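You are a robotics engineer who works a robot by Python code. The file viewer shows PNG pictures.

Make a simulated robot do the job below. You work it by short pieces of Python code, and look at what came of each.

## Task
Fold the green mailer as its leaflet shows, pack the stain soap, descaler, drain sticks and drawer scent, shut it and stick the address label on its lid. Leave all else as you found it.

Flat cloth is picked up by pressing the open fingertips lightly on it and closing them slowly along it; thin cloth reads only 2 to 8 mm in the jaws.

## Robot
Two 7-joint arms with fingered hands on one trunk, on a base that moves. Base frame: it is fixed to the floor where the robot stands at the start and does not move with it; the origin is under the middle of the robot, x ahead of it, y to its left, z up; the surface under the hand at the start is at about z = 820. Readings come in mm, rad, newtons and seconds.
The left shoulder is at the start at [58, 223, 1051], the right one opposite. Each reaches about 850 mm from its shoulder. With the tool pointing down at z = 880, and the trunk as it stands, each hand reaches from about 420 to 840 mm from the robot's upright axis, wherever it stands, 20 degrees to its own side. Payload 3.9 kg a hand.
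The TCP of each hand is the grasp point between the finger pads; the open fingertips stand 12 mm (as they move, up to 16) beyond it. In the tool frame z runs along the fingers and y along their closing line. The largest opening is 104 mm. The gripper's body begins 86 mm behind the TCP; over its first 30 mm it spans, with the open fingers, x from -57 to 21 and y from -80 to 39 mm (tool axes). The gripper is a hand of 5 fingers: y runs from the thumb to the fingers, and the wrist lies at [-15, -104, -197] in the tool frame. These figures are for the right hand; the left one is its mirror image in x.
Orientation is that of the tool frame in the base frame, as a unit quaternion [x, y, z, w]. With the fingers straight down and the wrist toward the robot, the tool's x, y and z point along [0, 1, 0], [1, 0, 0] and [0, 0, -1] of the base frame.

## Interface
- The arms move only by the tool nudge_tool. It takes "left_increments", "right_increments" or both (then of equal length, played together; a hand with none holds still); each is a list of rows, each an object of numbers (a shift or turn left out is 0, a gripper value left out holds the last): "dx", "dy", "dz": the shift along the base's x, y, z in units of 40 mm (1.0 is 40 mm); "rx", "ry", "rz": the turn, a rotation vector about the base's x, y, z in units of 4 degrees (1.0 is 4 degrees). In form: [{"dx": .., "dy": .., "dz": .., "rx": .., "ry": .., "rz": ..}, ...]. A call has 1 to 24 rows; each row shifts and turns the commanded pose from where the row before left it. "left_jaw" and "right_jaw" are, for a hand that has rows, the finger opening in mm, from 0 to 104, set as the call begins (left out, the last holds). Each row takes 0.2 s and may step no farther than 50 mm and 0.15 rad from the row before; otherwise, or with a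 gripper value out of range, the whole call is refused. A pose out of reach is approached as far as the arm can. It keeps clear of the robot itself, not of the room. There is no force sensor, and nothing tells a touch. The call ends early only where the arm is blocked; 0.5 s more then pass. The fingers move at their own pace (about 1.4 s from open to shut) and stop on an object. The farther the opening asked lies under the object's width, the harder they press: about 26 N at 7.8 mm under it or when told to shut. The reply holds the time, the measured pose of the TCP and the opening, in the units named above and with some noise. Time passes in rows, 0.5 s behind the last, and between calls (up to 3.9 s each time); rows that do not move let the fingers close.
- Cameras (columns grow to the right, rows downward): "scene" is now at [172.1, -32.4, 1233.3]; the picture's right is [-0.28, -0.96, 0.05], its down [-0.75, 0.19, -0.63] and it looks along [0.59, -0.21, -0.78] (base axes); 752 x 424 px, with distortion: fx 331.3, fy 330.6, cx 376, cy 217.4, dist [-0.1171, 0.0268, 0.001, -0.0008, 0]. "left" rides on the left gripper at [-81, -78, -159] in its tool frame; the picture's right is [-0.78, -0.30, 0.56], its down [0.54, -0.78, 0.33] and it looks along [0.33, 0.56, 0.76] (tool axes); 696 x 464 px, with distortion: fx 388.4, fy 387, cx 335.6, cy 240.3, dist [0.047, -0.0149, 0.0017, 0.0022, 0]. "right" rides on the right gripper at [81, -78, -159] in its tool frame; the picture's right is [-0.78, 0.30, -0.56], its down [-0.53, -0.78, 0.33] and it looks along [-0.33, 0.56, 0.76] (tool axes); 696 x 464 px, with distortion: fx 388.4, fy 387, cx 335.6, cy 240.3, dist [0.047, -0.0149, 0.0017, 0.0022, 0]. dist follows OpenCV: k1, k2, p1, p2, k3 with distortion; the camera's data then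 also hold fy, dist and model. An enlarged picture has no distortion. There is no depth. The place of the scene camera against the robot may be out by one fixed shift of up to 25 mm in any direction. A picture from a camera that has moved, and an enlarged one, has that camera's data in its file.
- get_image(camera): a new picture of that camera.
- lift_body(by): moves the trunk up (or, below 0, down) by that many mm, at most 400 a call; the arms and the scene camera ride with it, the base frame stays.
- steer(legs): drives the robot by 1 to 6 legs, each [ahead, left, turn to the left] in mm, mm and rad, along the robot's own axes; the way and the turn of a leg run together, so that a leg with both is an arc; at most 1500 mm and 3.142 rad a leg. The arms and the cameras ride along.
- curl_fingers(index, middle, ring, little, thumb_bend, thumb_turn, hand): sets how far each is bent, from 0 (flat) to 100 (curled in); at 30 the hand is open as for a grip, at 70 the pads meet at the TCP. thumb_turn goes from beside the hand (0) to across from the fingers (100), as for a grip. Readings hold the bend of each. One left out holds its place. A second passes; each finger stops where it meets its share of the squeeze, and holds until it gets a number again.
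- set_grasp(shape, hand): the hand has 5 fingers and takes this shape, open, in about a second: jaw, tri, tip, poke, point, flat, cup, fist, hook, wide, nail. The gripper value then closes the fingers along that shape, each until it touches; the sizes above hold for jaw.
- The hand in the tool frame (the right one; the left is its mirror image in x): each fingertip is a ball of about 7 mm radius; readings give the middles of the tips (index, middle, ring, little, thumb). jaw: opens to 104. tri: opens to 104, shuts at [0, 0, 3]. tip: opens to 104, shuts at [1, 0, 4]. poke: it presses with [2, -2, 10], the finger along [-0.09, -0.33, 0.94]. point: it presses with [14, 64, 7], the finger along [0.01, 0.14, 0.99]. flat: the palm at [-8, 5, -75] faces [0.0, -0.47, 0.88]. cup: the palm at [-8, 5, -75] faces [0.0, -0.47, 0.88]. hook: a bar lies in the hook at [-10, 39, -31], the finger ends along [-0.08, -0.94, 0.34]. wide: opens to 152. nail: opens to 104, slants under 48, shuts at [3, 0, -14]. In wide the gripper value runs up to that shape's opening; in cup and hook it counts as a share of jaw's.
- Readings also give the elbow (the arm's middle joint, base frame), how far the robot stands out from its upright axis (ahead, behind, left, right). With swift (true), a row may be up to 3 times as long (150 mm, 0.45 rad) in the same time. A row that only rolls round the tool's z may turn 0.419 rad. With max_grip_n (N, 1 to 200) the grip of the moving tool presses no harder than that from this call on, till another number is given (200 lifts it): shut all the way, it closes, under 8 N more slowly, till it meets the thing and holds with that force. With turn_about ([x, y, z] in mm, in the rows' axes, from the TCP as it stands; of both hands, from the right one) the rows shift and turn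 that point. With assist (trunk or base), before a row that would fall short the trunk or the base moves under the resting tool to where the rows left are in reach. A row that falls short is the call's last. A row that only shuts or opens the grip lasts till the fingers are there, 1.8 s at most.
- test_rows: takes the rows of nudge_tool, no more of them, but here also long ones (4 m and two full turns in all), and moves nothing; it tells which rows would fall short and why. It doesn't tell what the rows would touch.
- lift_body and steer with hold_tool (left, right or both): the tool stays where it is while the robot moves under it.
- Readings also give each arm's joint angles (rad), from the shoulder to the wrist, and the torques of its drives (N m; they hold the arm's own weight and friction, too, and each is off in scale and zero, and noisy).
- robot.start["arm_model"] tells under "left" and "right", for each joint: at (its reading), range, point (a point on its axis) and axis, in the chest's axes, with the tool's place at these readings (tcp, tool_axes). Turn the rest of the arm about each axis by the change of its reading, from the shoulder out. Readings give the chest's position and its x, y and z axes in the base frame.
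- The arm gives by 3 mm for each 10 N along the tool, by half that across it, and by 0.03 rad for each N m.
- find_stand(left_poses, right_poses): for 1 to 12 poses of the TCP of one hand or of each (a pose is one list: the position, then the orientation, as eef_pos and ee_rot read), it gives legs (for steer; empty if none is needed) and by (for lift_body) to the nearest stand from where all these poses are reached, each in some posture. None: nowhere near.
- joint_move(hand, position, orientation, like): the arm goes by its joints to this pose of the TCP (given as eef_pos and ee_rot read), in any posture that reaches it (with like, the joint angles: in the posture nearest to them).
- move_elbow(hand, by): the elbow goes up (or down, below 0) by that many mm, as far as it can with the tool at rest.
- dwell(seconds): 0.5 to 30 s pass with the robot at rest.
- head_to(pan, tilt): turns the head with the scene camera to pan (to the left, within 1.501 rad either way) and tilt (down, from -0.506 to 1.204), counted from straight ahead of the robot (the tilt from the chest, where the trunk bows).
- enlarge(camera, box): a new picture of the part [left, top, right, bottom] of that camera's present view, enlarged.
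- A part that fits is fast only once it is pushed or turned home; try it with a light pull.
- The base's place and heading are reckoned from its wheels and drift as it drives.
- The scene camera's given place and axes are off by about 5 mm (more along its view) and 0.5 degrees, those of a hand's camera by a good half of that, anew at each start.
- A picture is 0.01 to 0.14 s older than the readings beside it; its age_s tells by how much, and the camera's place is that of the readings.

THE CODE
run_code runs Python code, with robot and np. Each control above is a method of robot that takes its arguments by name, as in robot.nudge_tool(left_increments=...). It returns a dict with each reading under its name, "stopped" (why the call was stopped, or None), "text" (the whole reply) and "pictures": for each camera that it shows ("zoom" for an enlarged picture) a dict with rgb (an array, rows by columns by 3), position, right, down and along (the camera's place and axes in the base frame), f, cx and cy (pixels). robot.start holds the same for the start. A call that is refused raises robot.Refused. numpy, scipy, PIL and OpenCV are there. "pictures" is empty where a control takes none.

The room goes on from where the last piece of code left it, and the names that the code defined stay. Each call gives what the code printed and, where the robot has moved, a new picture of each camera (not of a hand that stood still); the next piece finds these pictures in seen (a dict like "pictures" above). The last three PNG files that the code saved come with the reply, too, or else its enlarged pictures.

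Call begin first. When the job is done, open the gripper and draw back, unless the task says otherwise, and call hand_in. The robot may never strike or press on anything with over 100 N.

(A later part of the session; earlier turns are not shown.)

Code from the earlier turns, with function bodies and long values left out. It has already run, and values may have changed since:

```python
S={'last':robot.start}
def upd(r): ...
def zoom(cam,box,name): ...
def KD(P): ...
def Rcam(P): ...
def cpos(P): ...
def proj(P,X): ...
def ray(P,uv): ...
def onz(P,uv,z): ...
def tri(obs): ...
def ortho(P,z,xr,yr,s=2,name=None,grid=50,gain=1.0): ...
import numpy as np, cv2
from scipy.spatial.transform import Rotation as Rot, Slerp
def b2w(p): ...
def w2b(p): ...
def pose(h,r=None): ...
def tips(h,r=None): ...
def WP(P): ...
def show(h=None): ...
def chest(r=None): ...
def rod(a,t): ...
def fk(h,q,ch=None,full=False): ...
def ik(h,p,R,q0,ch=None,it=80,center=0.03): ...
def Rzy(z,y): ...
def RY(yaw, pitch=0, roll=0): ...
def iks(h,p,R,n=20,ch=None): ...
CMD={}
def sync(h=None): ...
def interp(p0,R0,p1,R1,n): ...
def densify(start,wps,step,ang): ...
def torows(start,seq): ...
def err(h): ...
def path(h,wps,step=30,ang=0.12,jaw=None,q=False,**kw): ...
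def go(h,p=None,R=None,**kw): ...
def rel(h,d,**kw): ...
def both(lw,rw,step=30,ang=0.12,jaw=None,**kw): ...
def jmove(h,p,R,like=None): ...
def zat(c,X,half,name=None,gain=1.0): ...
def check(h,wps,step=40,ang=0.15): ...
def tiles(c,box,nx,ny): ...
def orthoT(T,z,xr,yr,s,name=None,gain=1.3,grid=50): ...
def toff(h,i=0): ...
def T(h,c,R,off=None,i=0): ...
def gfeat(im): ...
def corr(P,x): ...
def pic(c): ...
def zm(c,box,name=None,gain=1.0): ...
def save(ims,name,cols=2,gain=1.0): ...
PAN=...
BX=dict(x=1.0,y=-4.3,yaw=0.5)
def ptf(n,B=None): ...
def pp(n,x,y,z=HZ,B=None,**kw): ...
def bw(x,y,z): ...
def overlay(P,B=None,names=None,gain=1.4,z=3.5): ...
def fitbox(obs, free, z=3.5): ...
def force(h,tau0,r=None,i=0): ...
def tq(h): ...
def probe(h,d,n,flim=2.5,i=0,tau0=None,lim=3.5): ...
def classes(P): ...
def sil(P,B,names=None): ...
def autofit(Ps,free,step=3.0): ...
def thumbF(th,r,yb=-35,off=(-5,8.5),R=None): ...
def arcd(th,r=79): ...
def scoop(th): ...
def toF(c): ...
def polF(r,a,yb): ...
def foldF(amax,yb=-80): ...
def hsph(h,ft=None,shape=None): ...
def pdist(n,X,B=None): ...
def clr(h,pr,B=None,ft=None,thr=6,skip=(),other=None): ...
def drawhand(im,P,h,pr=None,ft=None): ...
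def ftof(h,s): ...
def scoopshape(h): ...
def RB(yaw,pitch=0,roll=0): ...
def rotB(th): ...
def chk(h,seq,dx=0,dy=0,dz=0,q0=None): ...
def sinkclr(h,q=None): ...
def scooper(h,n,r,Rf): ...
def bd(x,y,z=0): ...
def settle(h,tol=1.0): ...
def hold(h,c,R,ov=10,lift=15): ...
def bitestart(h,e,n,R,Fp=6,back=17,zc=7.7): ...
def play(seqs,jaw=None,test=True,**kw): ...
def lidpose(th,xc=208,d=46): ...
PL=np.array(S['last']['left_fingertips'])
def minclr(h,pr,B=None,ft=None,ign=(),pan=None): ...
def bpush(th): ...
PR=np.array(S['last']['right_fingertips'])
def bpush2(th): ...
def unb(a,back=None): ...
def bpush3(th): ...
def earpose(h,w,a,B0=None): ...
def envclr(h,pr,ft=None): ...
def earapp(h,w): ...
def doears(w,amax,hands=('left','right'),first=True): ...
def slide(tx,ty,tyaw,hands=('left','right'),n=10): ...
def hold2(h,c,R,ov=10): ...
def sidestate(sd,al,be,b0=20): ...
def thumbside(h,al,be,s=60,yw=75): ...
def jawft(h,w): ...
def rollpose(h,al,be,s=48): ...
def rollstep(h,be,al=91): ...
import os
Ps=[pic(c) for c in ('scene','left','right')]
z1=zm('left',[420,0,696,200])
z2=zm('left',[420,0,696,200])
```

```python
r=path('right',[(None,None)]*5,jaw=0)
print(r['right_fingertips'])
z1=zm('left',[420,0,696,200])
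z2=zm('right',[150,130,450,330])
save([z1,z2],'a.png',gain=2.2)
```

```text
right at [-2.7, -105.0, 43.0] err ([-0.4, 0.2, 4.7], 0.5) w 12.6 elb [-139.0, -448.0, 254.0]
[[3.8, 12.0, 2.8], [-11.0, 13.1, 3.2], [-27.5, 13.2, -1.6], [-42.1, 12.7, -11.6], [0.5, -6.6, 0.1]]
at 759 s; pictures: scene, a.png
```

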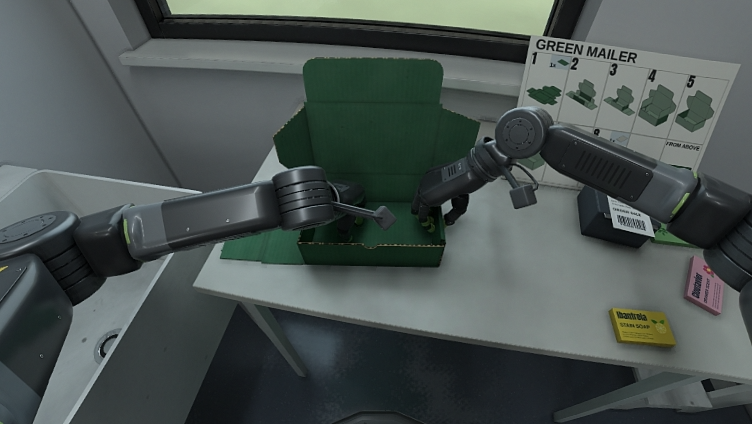

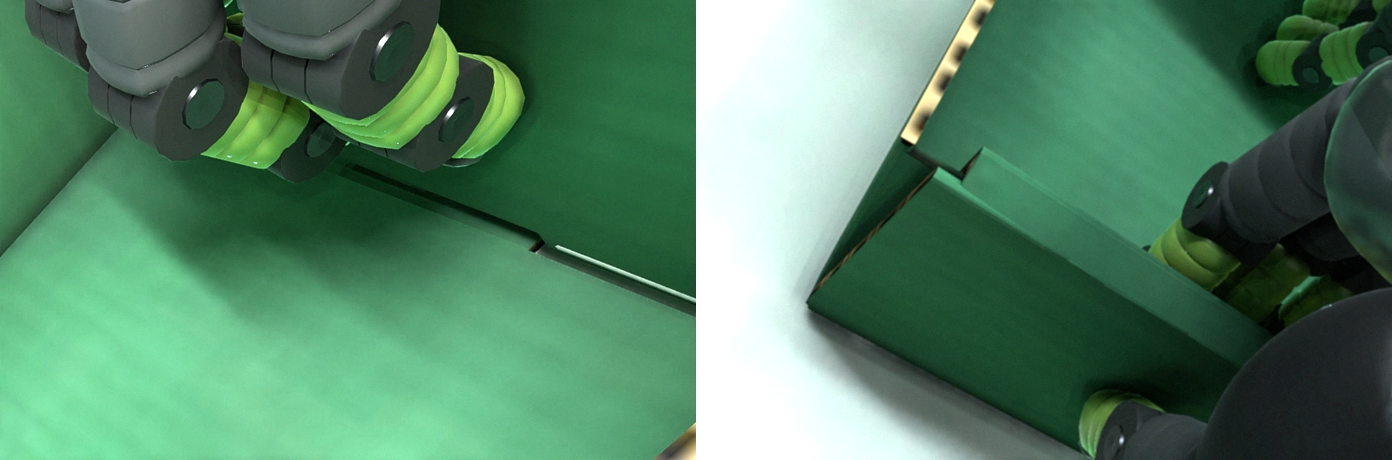

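```python
r=path('right',[(CMD['right'][0]+[0,0,6],None)]+[(None,None)]*4,jaw=45)
print(r['right_fingertips'])
z1=zm('left',[420,0,696,200])
z2=zm('right',[150,130,450,330])
save([z1,z2],'a.png',gain=2.2)
```

```text
right at [-2.8, -105.2, 43.8] err ([-0.5, -0.0, -0.5], 0.3) w 45.1 elb [-139.0, -455.0, 261.0]
[[5.9, 29.8, 3.9], [-10.3, 29.5, 4.1], [-28.8, 29.5, 0.6], [-42.6, 32.4, -12.3], [-0.1, -29.6, 2.9]]
at 761 s; pictures: scene, right, a.png
```

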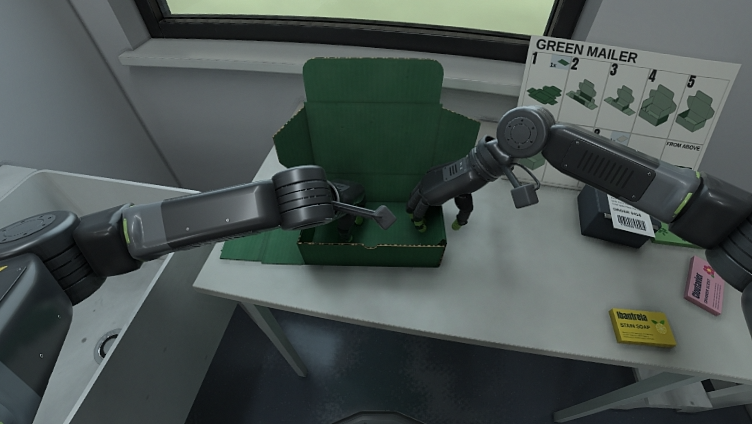

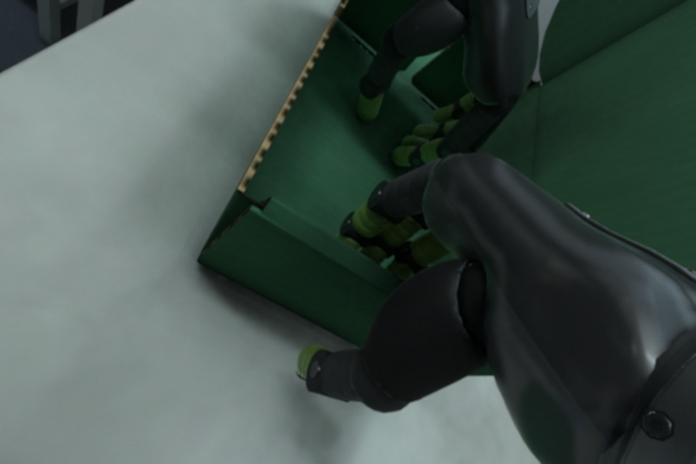

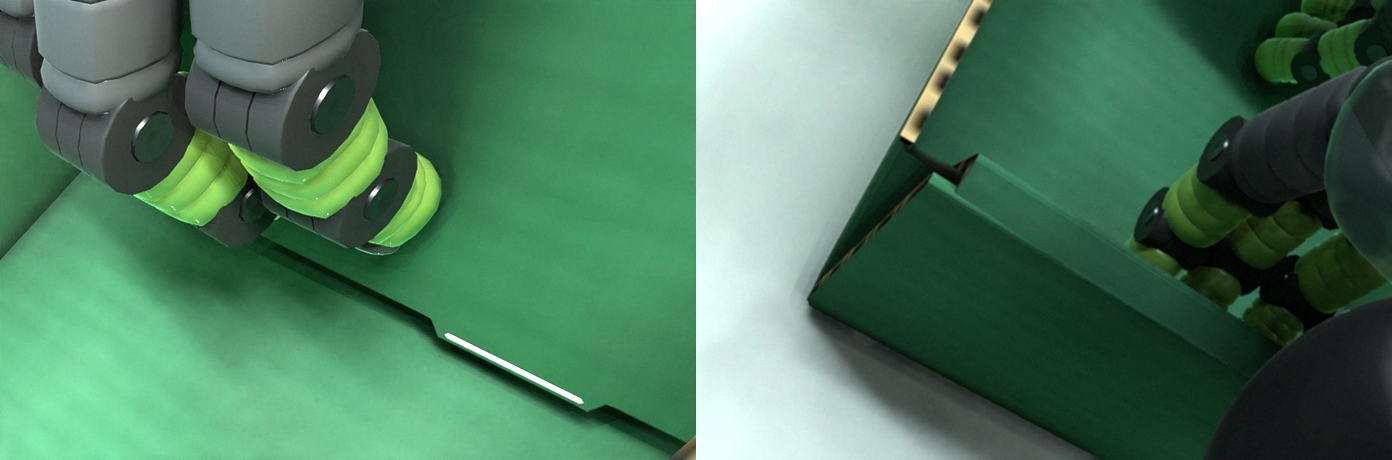

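```python
z0=zm('right',[215,175,315,242])
r=path('right',[(None,None)]*7,jaw=0)
print(r['right_fingertips'], r['right_grip_width'])
z1=zm('left',[596,70,696,137])
z2=zm('right',[215,175,315,242])
z3=zm('left',[480,30,640,137])
save([z0,z2,z1,z3],'a.png',gain=2.4)
```

```text
right at [-3.0, -112.5, 41.5] err ([-0.7, -7.3, -2.8], 0.3) w 15.9 elb [-141.0, -457.0, 258.0]
[[5.0, 19.4, 3.6], [-10.6, 21.6, 1.3], [-28.1, 20.7, -0.7], [-42.0, 21.4, -12.0], [-0.4, 0.6, -0.2]] 15.9
at 765 s; pictures: scene, right, a.png
```

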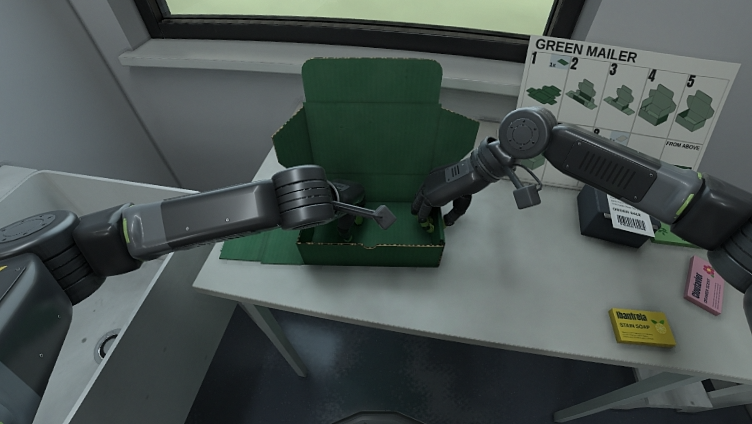

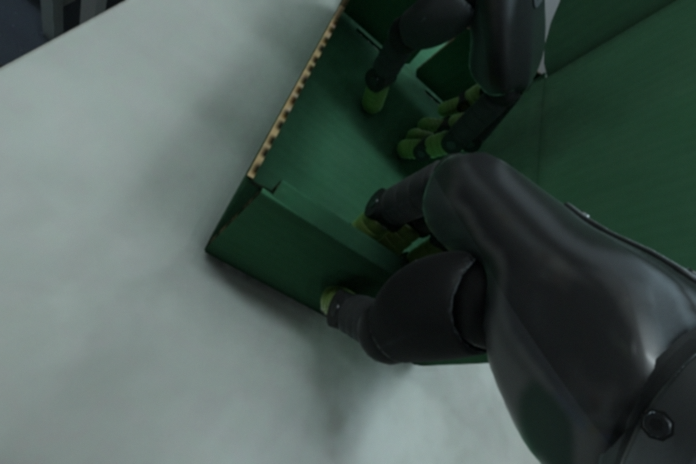

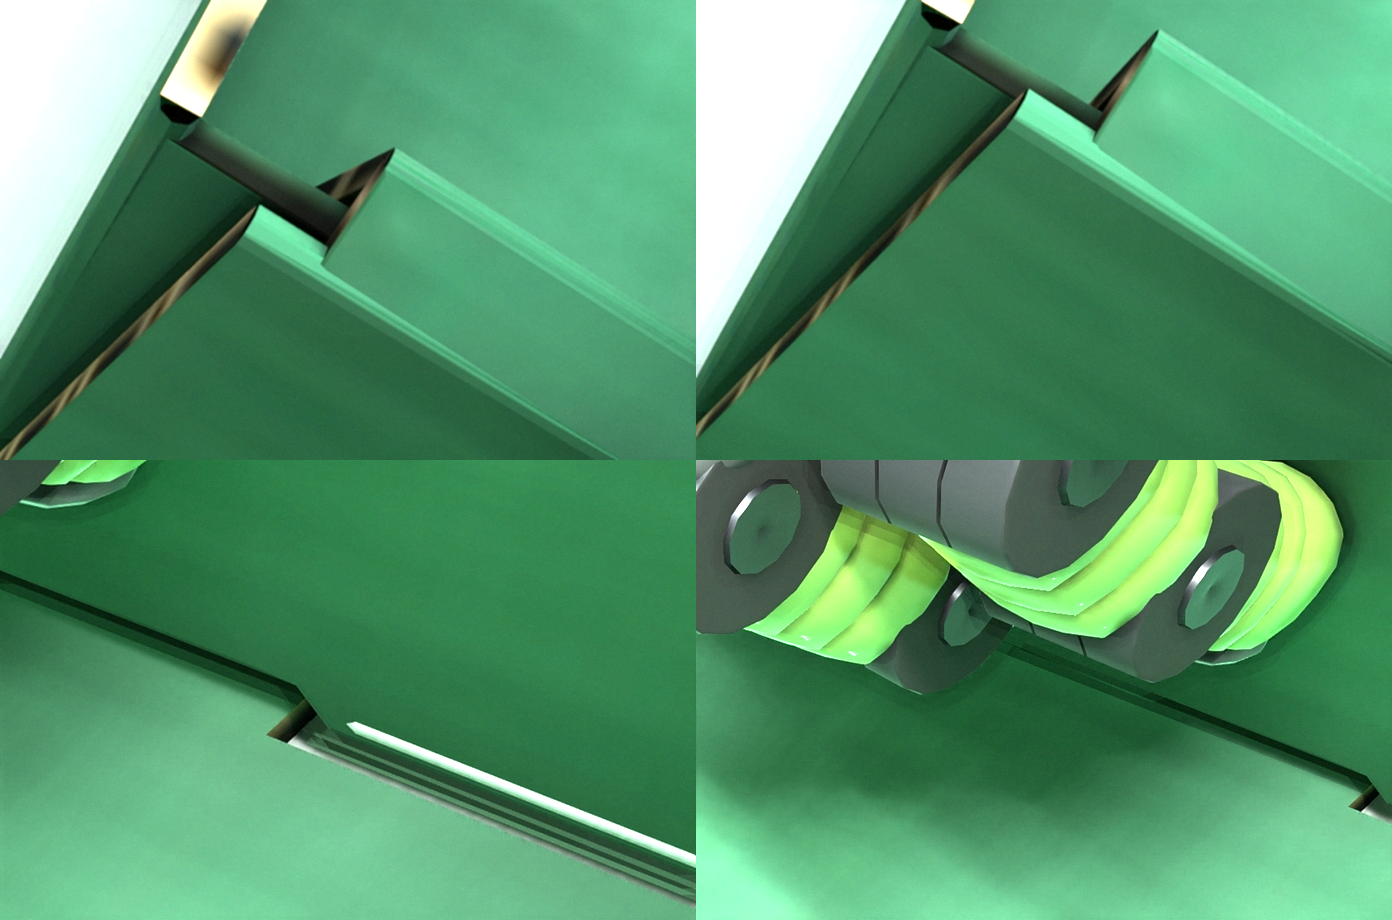

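```python
for z,a,b in ((z0,(328,250),(395,150)),(z2,(1097-696,135),(1158-696,32))):
    print('meas',np.array(b)-a)
    for Pa in (40,50,60,70,80,90):
        B=dict(BX,Sr=91,Pr=Pa,Ir=180-Pa)
        u=proj(z,np.array([pp('Pr',-74.5,-200.5+1,0.5,B),pp('Pr',-74.5,-207.5-1,0.5,B)]))
        d=u[1]-u[0]; print(Pa,u.round(0).tolist(),d.round(0),np.degrees(np.arctan2(-d[1],d[0])).round(1))
B=dict(BX,Sr=91,Pr=65,Ir=115)
save([overlay(z2,B,['Sr','Pr','Ir','F','Fer'],gain=2.2),overlay(z1,B,['Sr','Pr','Ir','base'],gain=2.2)],'a.png')
for h in ('left','right'): print(h,err(h),tips(h).round(1).tolist())
```

```text
meas [  67 -100]
40 [[227.0, 326.0], [319.0, 194.0]] [  92. -132.] 55.1
50 [[230.0, 323.0], [321.0, 183.0]] [  92. -140.] 56.8
60 [[232.0, 319.0], [321.0, 175.0]] [  89. -144.] 58.3
70 [[236.0, 315.0], [319.0, 172.0]] [  83. -143.] 59.9
80 [[239.0, 311.0], [314.0, 172.0]] [  75. -138.] 61.6
90 [[242.0, 306.0], [306.0, 177.0]] [  64. -129.] 63.5
meas [  61 -103]
40 [[295.0, 217.0], [387.0, 85.0]] [  92. -132.] 55.1
50 [[297.0, 214.0], [389.0, 74.0]] [  91. -140.] 56.8
60 [[300.0, 210.0], [388.0, 68.0]] [  88. -142.] 58.4
70 [[303.0, 206.0], [385.0, 65.0]] [  81. -141.] 59.9
80 [[307.0, 202.0], [379.0, 67.0]] [  73. -135.] 61.6
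90 [[310.0, 197.0], [372.0, 72.0]] [  62. -125.] 63.6
left ([1.2, -1.6, 10.8], 0.4) [[3.0, 44.9, 10.9], [5.6, 61.8, 11.2], [7.4, 77.6, 15.7], [11.4, 92.2, 26.7], [-39.1, 56.2, 10.9]]
right ([-0.7, -7.3, -2.8], 0.3) [[-10.3, -94.1, 36.8], [4.9, -89.9, 39.0], [22.4, -88.5, 41.0], [36.0, -85.5, 52.2], [-2.7, -111.9, 41.7]]
at 765 s; pictures: a.png
```

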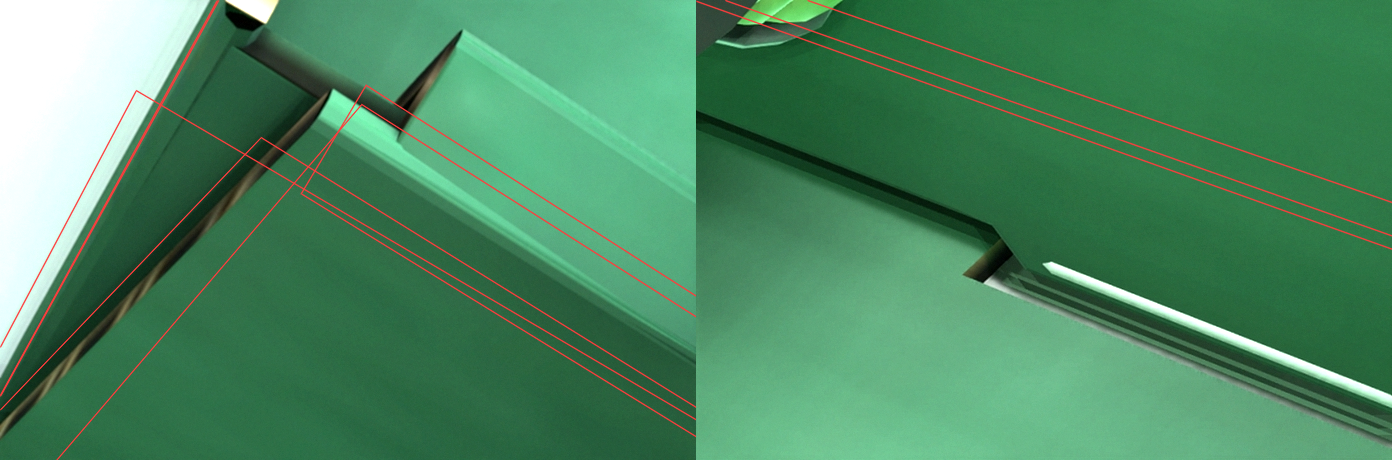

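```python
p,R=pose('right'); t0=tq('right')
go('right',p+[0,1.5,0],None)
c=tips('right')[[0,1,4]].mean(0); print(c, S['last']['right_fingertips'])
ims=[]
p0,R0=CMD['right']
ax=bd(1,0,0)
for k,(a,dz) in enumerate(((5,2),(10,4),(15,6))):
    Rr=Rot.from_rotvec(-ax*np.radians(a))
    path('right',[(c+Rr.apply(p0-c)-[0,0,dz],Rr*R0)],step=3,ang=0.04)
    print(tips('right')[[0,1,4]].round(1).tolist(), force('right',t0,i=0).round(1))
    ims.append(zm('left',[596,70,696,137]))
ims.append(zat('right',bw(-72,-118,84),50))
save(ims,'a.png',gain=2.4)
```

```text
right at [-3.4, -113.8, 40.9] err ([-0.5, -2.8, -0.6], 0.2) w 16.0 elb [-144.0, -455.0, 260.0]
[ -3.09 -99.18  38.44] [[4.7, 20.2, 3.6], [-10.6, 21.6, 1.3], [-27.2, 21.9, -1.2], [-42.0, 21.4, -12.0], [-0.5, 1.9, 0.3]]
right at [-2.1, -111.2, 42.3] err ([0.9, -0.5, 1.8], 0.6) w 14.9 elb [-137.0, -448.0, 269.0]
[[-10.3, -93.2, 37.1], [5.7, -88.8, 38.2], [-1.9, -110.6, 41.1]] [-0.4  5.9  5.7]
right at [-3.7, -112.0, 42.6] err ([-0.6, -1.6, 3.1], 0.7) w 15.0 elb [-125.0, -435.0, 273.0]
[[-11.7, -94.9, 35.3], [4.2, -90.0, 36.9], [-3.5, -111.5, 41.4]] [-0.   5.8  8.5]
right at [-2.0, -111.4, 43.5] err ([1.2, -1.5, 5.1], 0.9) w 15.1 elb [-121.0, -420.0, 282.0]
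[[-9.8, -94.9, 34.8], [6.7, -91.4, 36.9], [-2.3, -111.6, 42.2]] [-0.8  6.1 11.2]
at 768 s; pictures: scene, right, a.png
```

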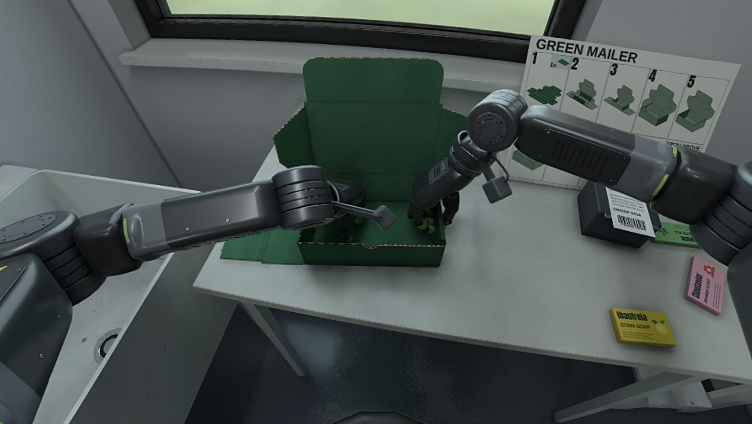

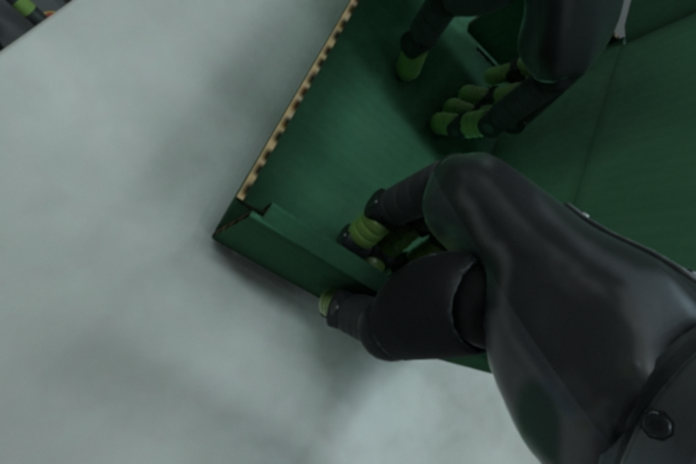

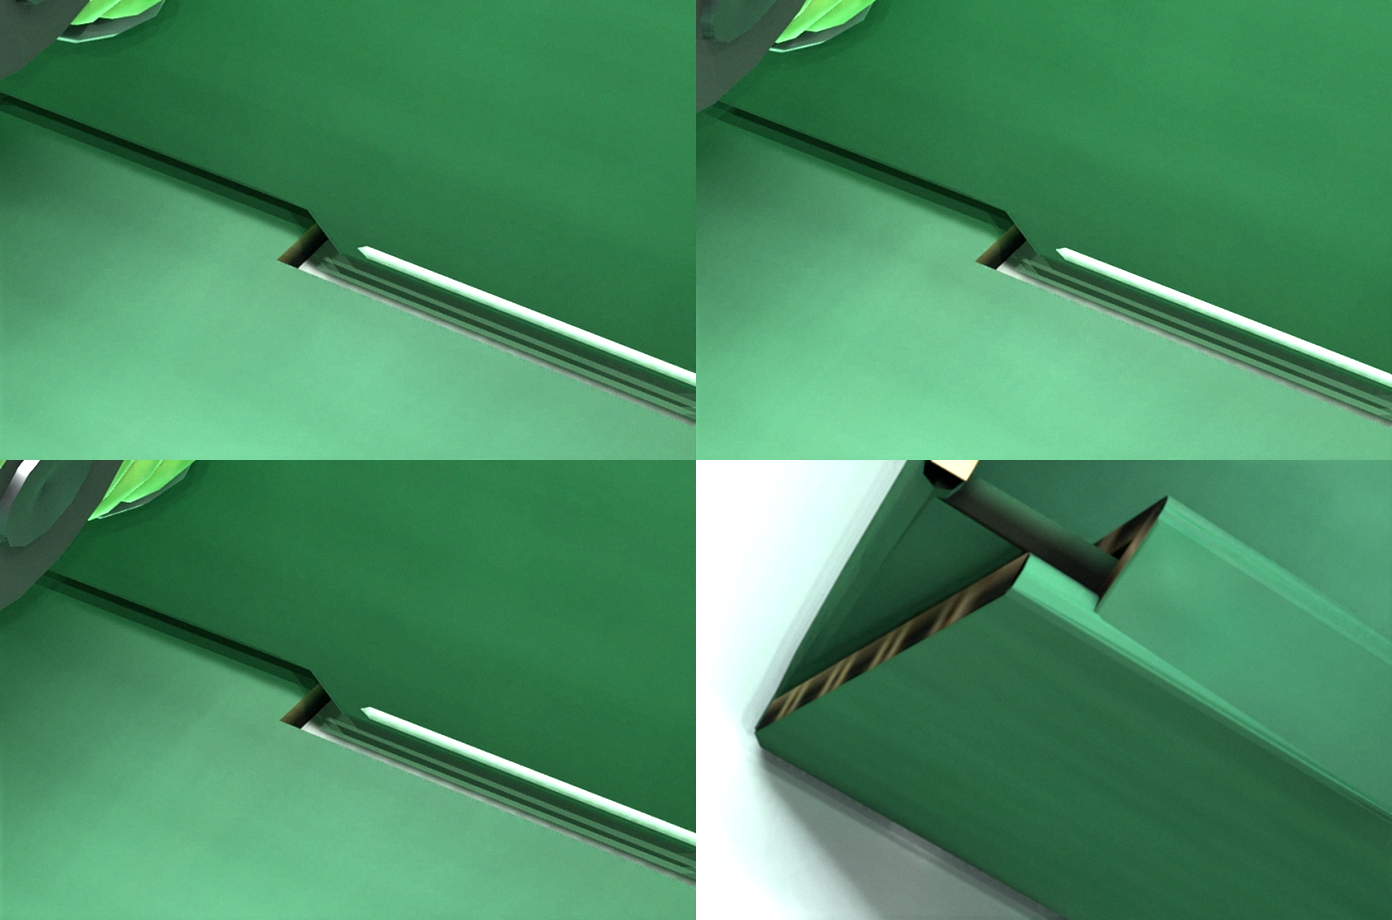

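```python
Z=ims[-1]
BX.update(Sr=90,Pr=67,Ir=113,F=83)
Ps=pic('scene'); Pr_=pic('right'); Pl_=pic('left')
autofit([Ps,Pr_],['x','y','yaw'])
print(pp('Sr',-78,-200.5,3.5), onz(Z,(1027-696,555-460),82) , pp('Sr',-78,-120.5,0.5), onz(Z,(757-696,735-460),2))
R0,t0_=ptf('base'); print('tips in box',((tips('right')-t0_)@R0).round(1).tolist())
save([overlay(Ps),overlay(Pr_,None,['base','Sr','Pr','Ir','F']),overlay(Pl_,None,['base','Ir','F','B']),overlay(Z,None,['Sr','Pr','Ir','F'],gain=2.2)],'a.png')
print(PL,PR)
ftp=ftof('left','point')
for x in (-45,-58):
  for yw in (-45,-60,-80):
    for pit in (10,25,40):
        pr=T('left',bw(x,-115,90),RB(yw,pit),PL)
        q,e,mg,pts=ik('left',pr[0],pr[1],S['last']['left_joint angles'])
        print(x,yw,pit,clr('left',pr,ft=ftp,other=pose('right')),'| ik',round(e,1),round(mg,2),sinkclr('left',q))
```

```text
fit {'x': -7.9, 'y': 16.4, 'yaw': 9.5} 26413
[ -65.19 -113.84   82.  ] [ -66.36 -112.69   82.  ] [ -64.69 -116.8     2.  ] [ -65.   -114.93    2.  ]
tips in box [[-20.2, -109.5, 34.8], [-3.4, -108.8, 36.9], [12.5, -109.1, 39.0], [27.4, -105.1, 50.6], [-15.6, -127.2, 42.2]]
[[-14.7  61.9   0.1]
 [ 10.1  -6.6 -57.2]
 [ 24.9  -9.  -62.6]
 [ 37.1 -10.  -66.4]
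 [-16.9  31.1 -27.4]] [[ 13.8  63.6  -0.3]
 [ -9.9  -7.7 -57.9]
 [-25.1  -9.  -62.1]
 [-37.5  -9.8 -66.1]
 [ 18.2  29.5 -27.6]]
Traceback (most recent call last):
  File "code106", line 14, in <module>
    q,e,mg,pts=ik('left',pr[0],pr[1],S['last']['left_joint angles'])
               ~~^^^^^^^^^^^^^^^^^^^^^^^^^^^^^^^^^^^^^^^^^^^^^^^^^^^
ValueError: all the input arrays must have same number of dimensions, but the array at index 0 has 2 dimension(s) and the array at index 1 has 1 dimension(s)
at 768 s; pictures: a.png
```

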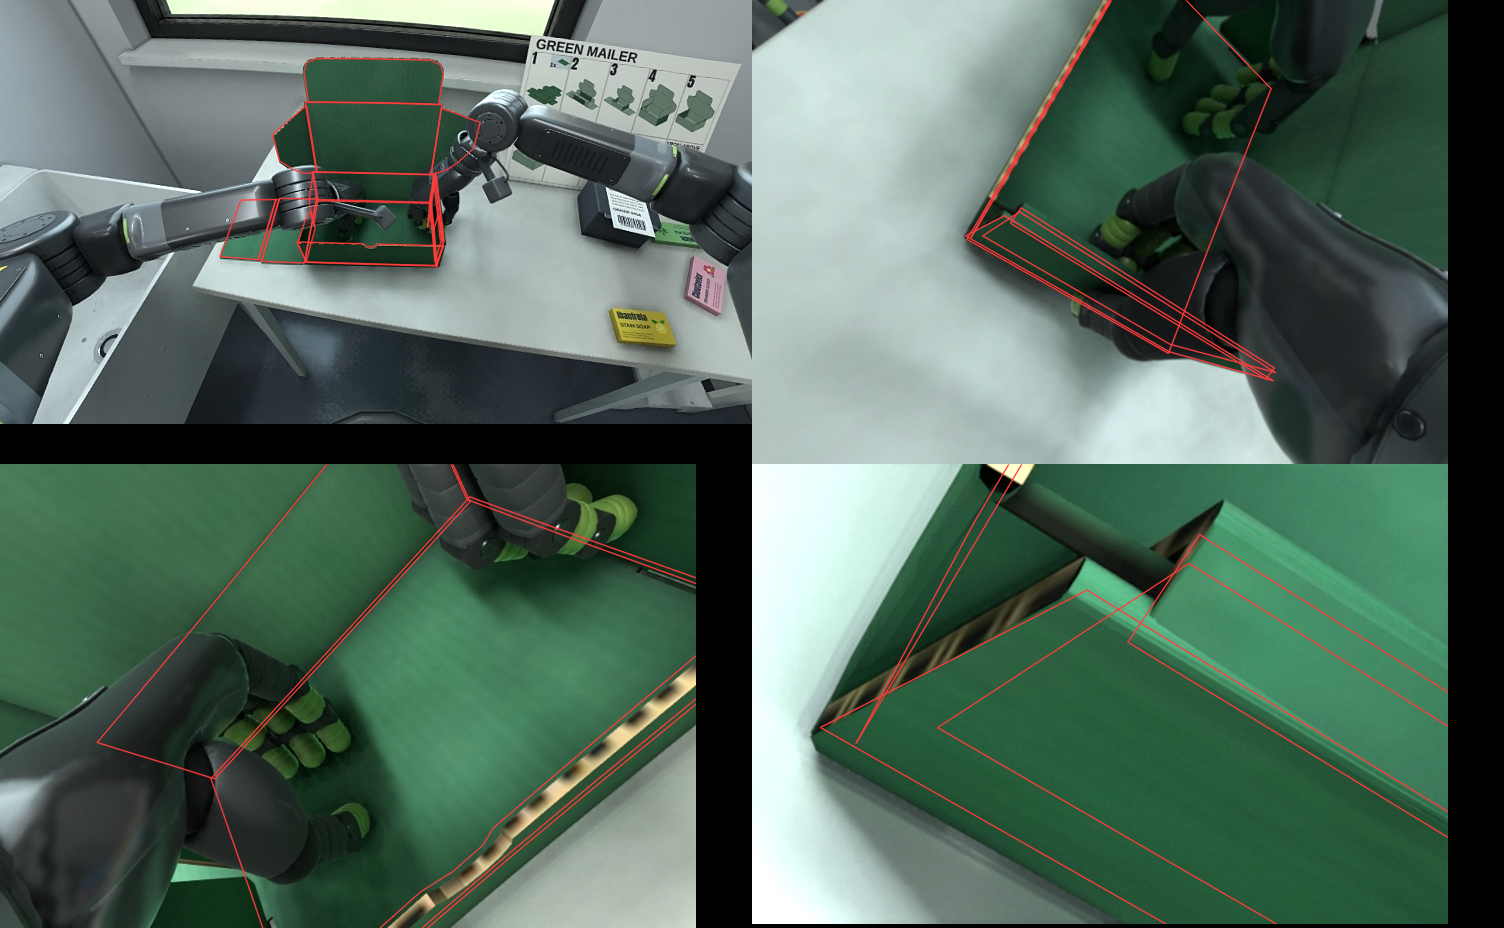

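```python
BX.update(x=-8.5,y=17.5)
ftp=PL
for x in (-45,-58):
  for yw in (-45,-60,-80):
    for pit in (10,25,40):
        pr=T('left',bw(x,-115,90),RB(yw,pit),PL[0])
        q,e,mg,pts=ik('left',pr[0],pr[1],S['last']['left_joint angles'])
        print(x,yw,pit,clr('left',pr,ft=ftp,other=pose('right')),'| ik',round(e,1),round(mg,2),sinkclr('left',q))
```

```text
-45 -45 10 Fer:f0tip+1 Sr:f0tip+1 Pr:f0tip-3 Ir:f0tip-3 hands:f0/palm+2 | ik 0.0 0.4 90
-45 -45 25 F:thip+2 Fer:f0tip+1 Sr:f0tip+1 Pr:f0tip-3 Ir:f0tip-3 hands:f0/palm+10 | ik 0.0 0.35 26
-45 -45 40 F:thip-6,th-5,f1-2 Fer:f0tip+1 Sr:f0tip+1 Pr:f0tip-3 Ir:f0tip-3 hands:f0/palm+15 | ik 0.0 0.4 -6
-45 -60 10 Fer:f0tip+1 Sr:f0tip+1 Pr:f0tip-3 Ir:f0tip-3 hands:f0/palm-1 | ik 0.0 0.52 89
-45 -60 25 F:thip+3 Fer:f0tip+1 Sr:f0tip+1 Pr:f0tip-3 Ir:f0tip-3 hands:f0/palm+6 | ik 0.0 0.49 55
-45 -60 40 F:th-10,thip-3 Fer:f0tip+1 Sr:f0tip+1 Pr:f0tip-3 Ir:f0tip-3 hands:f0/palm+11 | ik 0.0 0.55 46
-45 -80 10 Fer:f0tip+1 Sr:f0tip+1 Pr:f0tip-3 Ir:f0tip-3 hands:f1/palm-6 | ik 0.0 0.78 90
-45 -80 25 Fer:f0tip+1 Sr:f0tip+1 Pr:f0tip-3 Ir:f0tip-3 hands:f0/palm+0 | ik 0.0 0.78 38
-45 -80 40 Fer:f0tip+1 Sr:f0tip+1 Pr:f0tip-3 Ir:f0tip-3 hands:f1/f0+2 | ik 0.0 0.85 106
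-58 -45 10 Fer:f0tip+2 Sr:f0tip+1 Pr:f0tip-3 Ir:f0tip-3 hands:f0/palm+15 | ik 0.0 0.36 90
-58 -45 25 Fer:f0tip+2 Sr:f0tip+1 Pr:f0tip-3 Ir:f0tip-3 hands:f0/palm+23 | ik 0.0 0.31 22
-58 -45 40 F:f2-8,f1-4,f3-1 Fer:f0tip+2 Sr:f0tip+1 Pr:f0tip-3 Ir:f0tip-3 hands:f0/palm+26 | ik 0.0 0.37 -10
-58 -60 10 Fer:f0tip+2 Sr:f0tip+1 Pr:f0tip-3 Ir:f0tip-3 hands:f0/palm+12 | ik 0.0 0.48 88
-58 -60 25 F:thip+2 Fer:f0tip+2 Sr:f0tip+1 Pr:f0tip-3 Ir:f0tip-3 hands:f0/palm+18 | ik 0.0 0.44 52
-58 -60 40 F:thip-7,th-6,f1tip+2 Fer:f0tip+2 Sr:f0tip+1 Pr:f0tip-3 Ir:f0tip-3 hands:f0/palm+22 | ik 0.0 0.51 41
-58 -80 10 Fer:f0tip+2 Sr:f0tip+1 Pr:f0tip-3 Ir:f0tip-3 hands:f2/palm+1 | ik 0.0 0.72 90
-58 -80 25 Fer:f0tip+2 Sr:f0tip+1 Pr:f0tip-3 Ir:f0tip-3 hands:f2/palm+8 | ik 0.0 0.72 40
-58 -80 40 F:th+1,thip+5 Fer:f0tip+2 Sr:f0tip+1 Pr:f0tip-3 Ir:f0tip-3 hands:f1/f0+10 | ik 0.0 0.8 106
at 768 s; pictures: none, as the robot has not moved
```

```python
rel('right',(0,0,4.5))
p=CMD['left'][0]
path('left',[(p+[0,0,25],None),(p+[0,0,130],None)],step=20)
R=RB(-60,15)
pr=T('left',bw(-56,-115,120),R,PL[0])
go('left',pr[0]+bd(0,45,25),R)
upd(robot.set_grasp(shape='point',hand='left')); upd(robot.dwell(seconds=0.8)); print(S['last']['left_fingertips'])
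pr=T('left',bw(-56,-115,106),R); path('left',[pr],step=15); settle('left')
print(tips('left')[0], sinkclr('left'), clr('left',pose('left'),other=pose('right')))
```

```text
right at [-3.0, -111.9, 44.3] err ([0.2, -2.0, 1.4], 0.9) w 14.7 elb [-121.0, -420.0, 282.0]
left at [-18.0, 53.7, 133.3] err ([0.3, -0.7, -0.2], 0.2) w 28.2 elb [-262.0, 348.0, 272.0]
left at [-77.5, -8.1, 130.7] err ([1.4, -2.9, 1.6], 0.3) w 28.2 elb [-305.0, 381.0, 258.0]
[[-12.6, 58.8, 3.1], [9.5, -6.5, -57.5], [25.4, -9.0, -63.2], [37.4, -9.7, -67.4], [-17.7, 31.0, -26.3]]
left at [-70.0, -55.6, 95.6] err ([1.7, -2.9, 1.8], 0.2) w 0.0 elb [-279.0, 347.0, 227.0]
left rebased [ 1.6 -2.6  2.3] 0.2
[ -45.13 -105.66  103.04] 109 hands:f0/palm+12
at 778 s; pictures: scene, left
```

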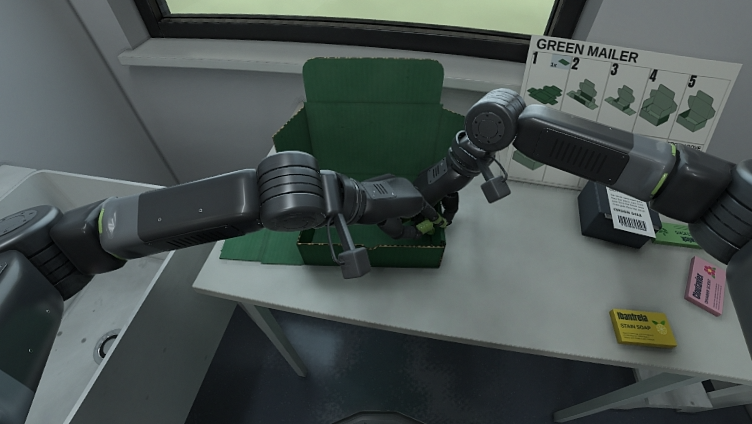

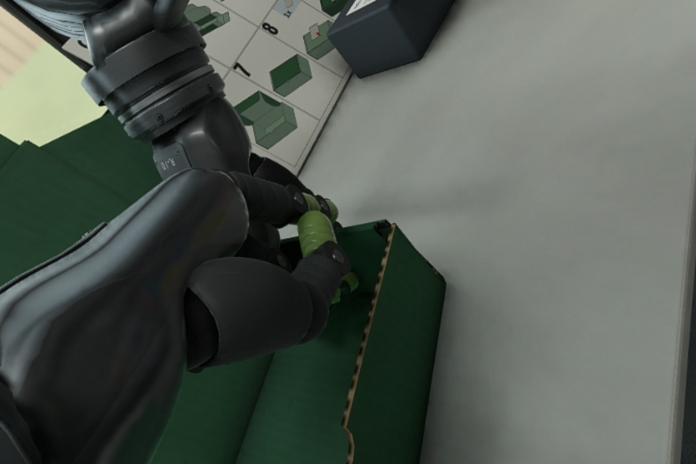

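```python
r=path('right',[(None,None)]*4,jaw=0,max_grip_n=7); print(r['right_fingertips'])
tl0=tq('left'); ims=[zat('right',bw(-65,-116,84),70)]
for k in range(7):
    rel('left',(0,0,-4 if k<2 else -3),q=True); F=force('left',tl0)
    R0,t0_=ptf('base'); print(((tips('left')[0]-t0_)@R0).round(1),F.round(1),err('left'),S['last']['left_fingertips'][0])
    if k in (2,4): ims.append(zat('right',bw(-65,-116,84),70))
    if F[2]>13: break
ims.append(zat('right',bw(-65,-116,84),70))
save(ims,'a.png',gain=2.2)
```

```text
right at [-3.1, -112.3, 43.9] err ([0.1, -2.4, 1.0], 0.5) w 14.9 elb [-122.0, -419.0, 283.0]
[[6.2, 20.6, 3.3], [-10.8, 20.8, 1.1], [-26.8, 23.3, 0.2], [-42.3, 20.0, -12.9], [1.7, -0.5, 1.8]]
[ -57.2 -115.1  100.3] [ 0.1 -0.1  0.1] ([-1.3, -0.3, -1.7], 0.2) [-12.6, 58.8, 3.1]
[ -57.7 -114.    97. ] [-0.8  1.7  0.8] ([-2.0, 0.7, -1.0], 0.2) [-12.6, 58.8, 3.1]
[ -56.7 -114.2   93.1] [-1.5  2.4  1.6] ([-1.0, 0.6, -1.9], 0.2) [-12.6, 58.8, 3.1]
[ -57.5 -114.2   89.8] [ 1.  -1.2 -0.7] ([-1.8, 0.4, -2.2], 0.2) [-12.6, 58.8, 3.1]
[ -56.1 -115.6   88. ] [0.1 0.  2.2] ([-1.0, 0.6, -2.3], 0.2) [-12.8, 60.6, 2.4]
[ -56.  -117.1   89.6] [ 0.9 -0.5 -0.4] ([-1.0, 1.9, -2.2], 0.1) [-14.1, 64.1, -1.6]
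[ -56.3 -119.6   87.7] [ 0.2 -0.2  2.3] ([-1.3, -1.5, -0.7], 0.2) [-13.3, 63.5, -1.2]
at 784 s; pictures: scene, left, a.png
```

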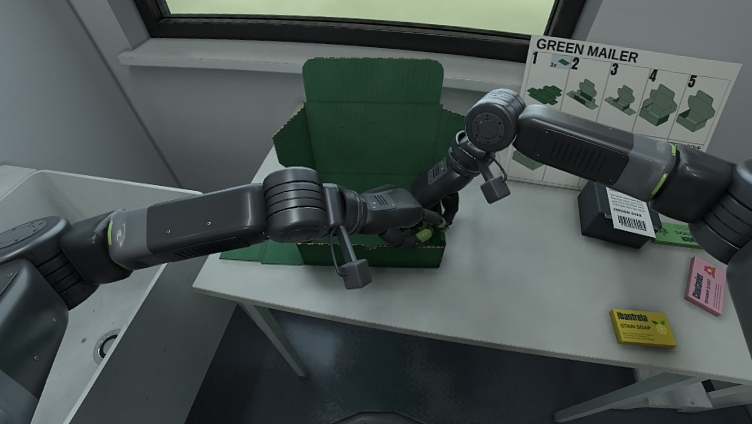

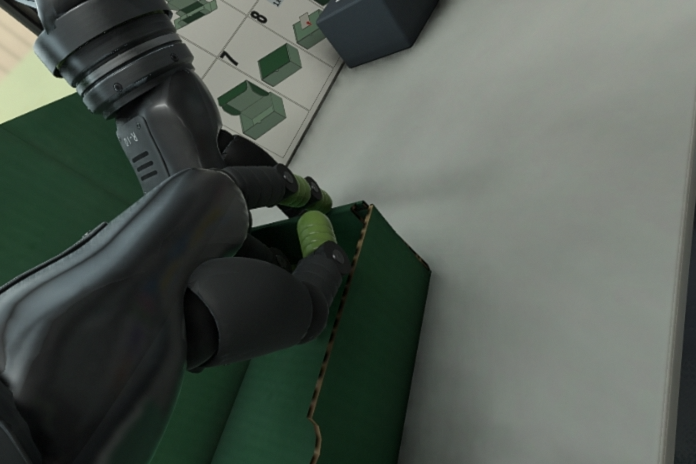

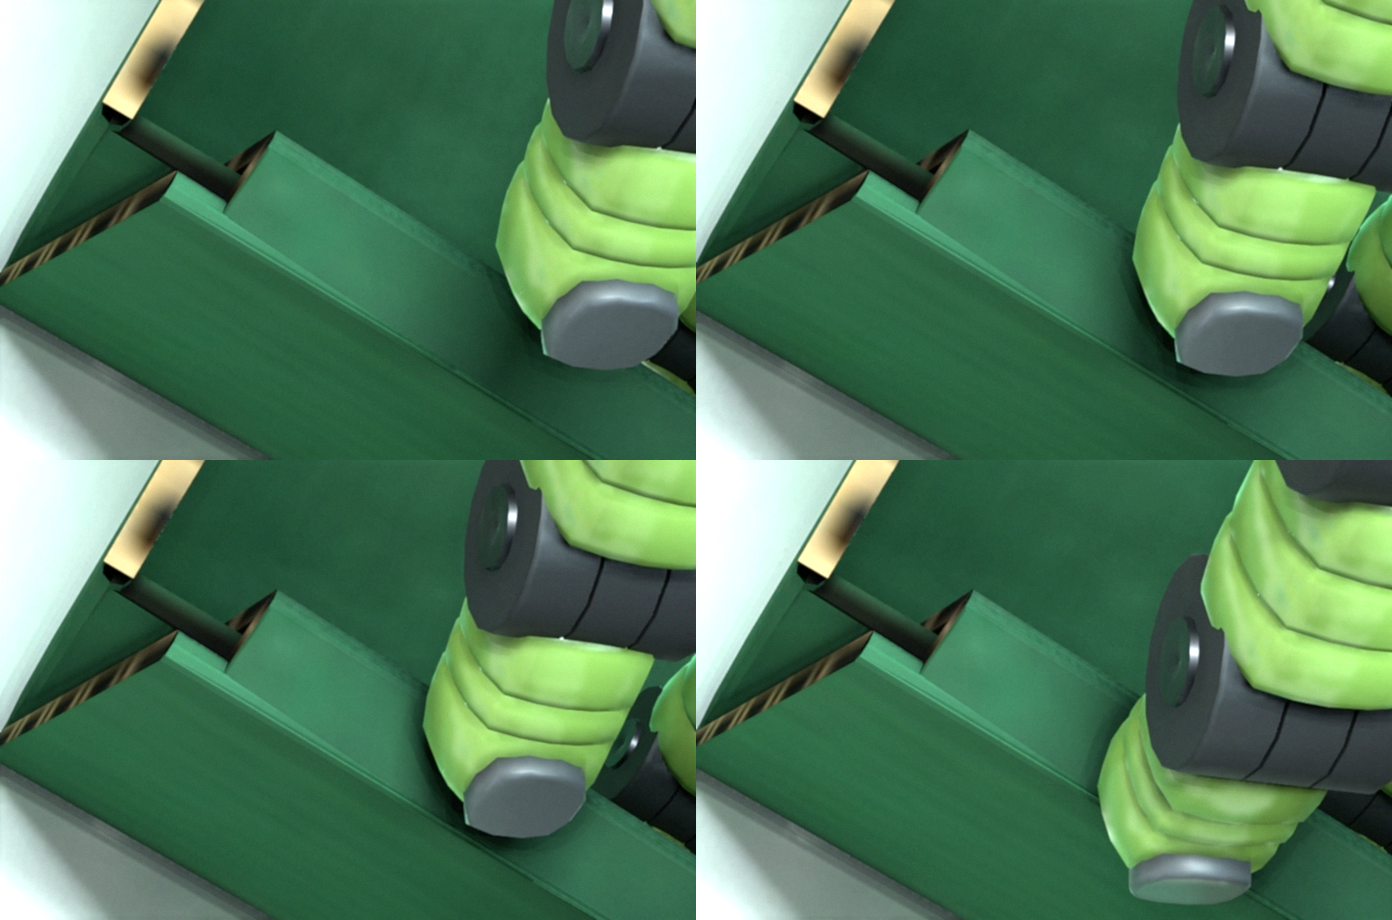

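```python
rel('left',(0,0,25))
rel('left',bd(0,45,15))
def mind(h,pr,ft,other):
    N,C,r=hsph(h,ft); X=pr[0]+pr[1].apply(C); oh='left' if h=='right' else 'right'; N2,C2,r2=hsph(oh,other[2] if len(other)>2 else None); X2=other[0]+other[1].apply(C2)
    D=np.linalg.norm(X[:,None]-X2[None],axis=2)-r[:,None]-r2[None]; return D.min()
def boxd(h,pr,ft,B=None,ignore=('thtip',)):
    N,C,r=hsph(h,ft); X=pr[0]+pr[1].apply(C); m=np.array([n not in ignore for n in N])
    return min((pdist(n,X[m],B)-r[m]).min() for n in PAN)
res=[]
for nm,ft in (('scoop',ftof('left','scoop')),('jaw28',jawft('left',28)),('jaw60',jawft('left',60))):
  for yw in (-30,-50,-70,-90,-110):
    for pit in (0,15,30):
      for ro in (0,12,24):
        pr=T('left',bw(-60,-114.5,92),RB(yw,pit,ro),ft[4])
        a=mind('left',pr,ft,pose('right')); b=boxd('left',pr,ft)
        if a>5 and b>2:
            q,e,mg,pts=ik('left',pr[0],pr[1],S['last']['left_joint angles']); res.append((nm,yw,pit,ro,round(a),round(b),round(e,1),round(mg,2)))
for r_ in res: print(r_)
print(RB(-90,0,20).apply([0,0,-100]))
```

```text
left at [-72.6, -53.6, 94.7] err ([-0.9, -0.9, -1.1], 0.2) w 95.8 elb [-281.0, 351.0, 231.0]
left at [-80.5, -8.0, 109.6] err ([-1.4, 0.3, -1.2], 0.2) w 95.8 elb [-314.0, 385.0, 249.0]
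('scoop', -110, 0, 24, 6, 7, np.float64(0.0), 0.6)
('jaw28', -110, 0, 24, 8, 10, np.float64(0.0), 0.64)
('jaw28', -110, 15, 24, 10, 9, np.float64(0.0), 0.69)
('jaw28', -110, 30, 24, 7, 8, np.float64(0.0), 0.64)
('jaw60', -90, 30, 24, 7, 8, np.float64(0.0), 0.65)
('jaw60', -110, 30, 24, 8, 8, np.float64(0.0), 0.63)
[-33.73  -5.64  93.97]
at 785 s; pictures: scene, left
```

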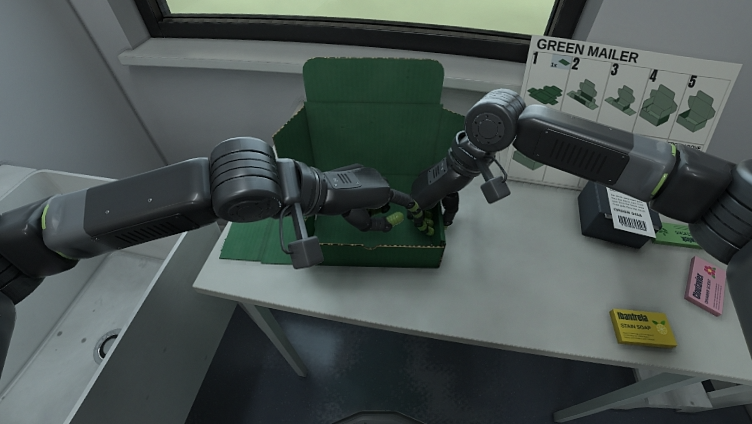

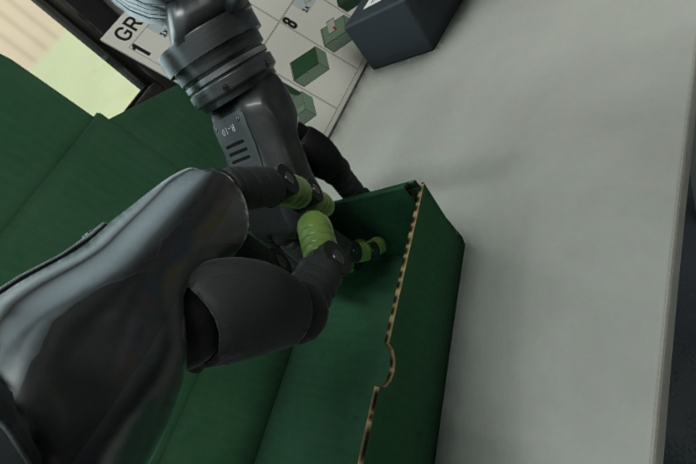

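```python
R=RB(-32,2)
go('left',bw(-5,25,135),R)
upd(robot.set_grasp(shape='jaw',hand='left')); path('left',[(None,None)]*6,jaw=28,q=True)
pr=T('left',bw(0,35,3.5),R,[0,0,11]); print(clr('left',pr,other=pose('right')))
go('left',bw(0,35,120),R)
hold2('left',bw(0,35,3.5),R,ov=10)
Z=zat('left',bw(-30,-115,5),55)
c=bw(-25,-112,3.5); u0=proj(Z,c)[0]
for d in ((1,0,0),(0,1,0),(0,0,1)): print(d,(proj(Z,c+bd(*d))[0]-u0).round(1))
Z2=zat('left',bw(-10,-115,25),150)
save([Z,Z2],'a.png',gain=2.5)
```

```text
left at [-18.7, 42.8, 133.2] err ([-1.2, 1.5, -1.8], 0.1) w 95.8 elb [-267.0, 357.0, 280.0]
base:thtip-1,f1tip+1,f0tip+1 table:thtip+3
left at [-15.4, 52.6, 118.0] err ([-1.1, 0.6, -2.0], 0.2) w 26.9 elb [-276.0, 362.0, 272.0]
left rebased [-3.2  2.8 -2.6] 0.2
left holds [-12.9  49.5  16. ] F [-7.1  4.2 20.5] tips z [13.4 12.9 16.6 27.8 12.2]
(1, 0, 0) [-12.9  -1.5]
(0, 1, 0) [-6.6 11.1]
(0, 0, 1) [-2.4 -8.4]
at 795 s; pictures: scene, left, a.png
```

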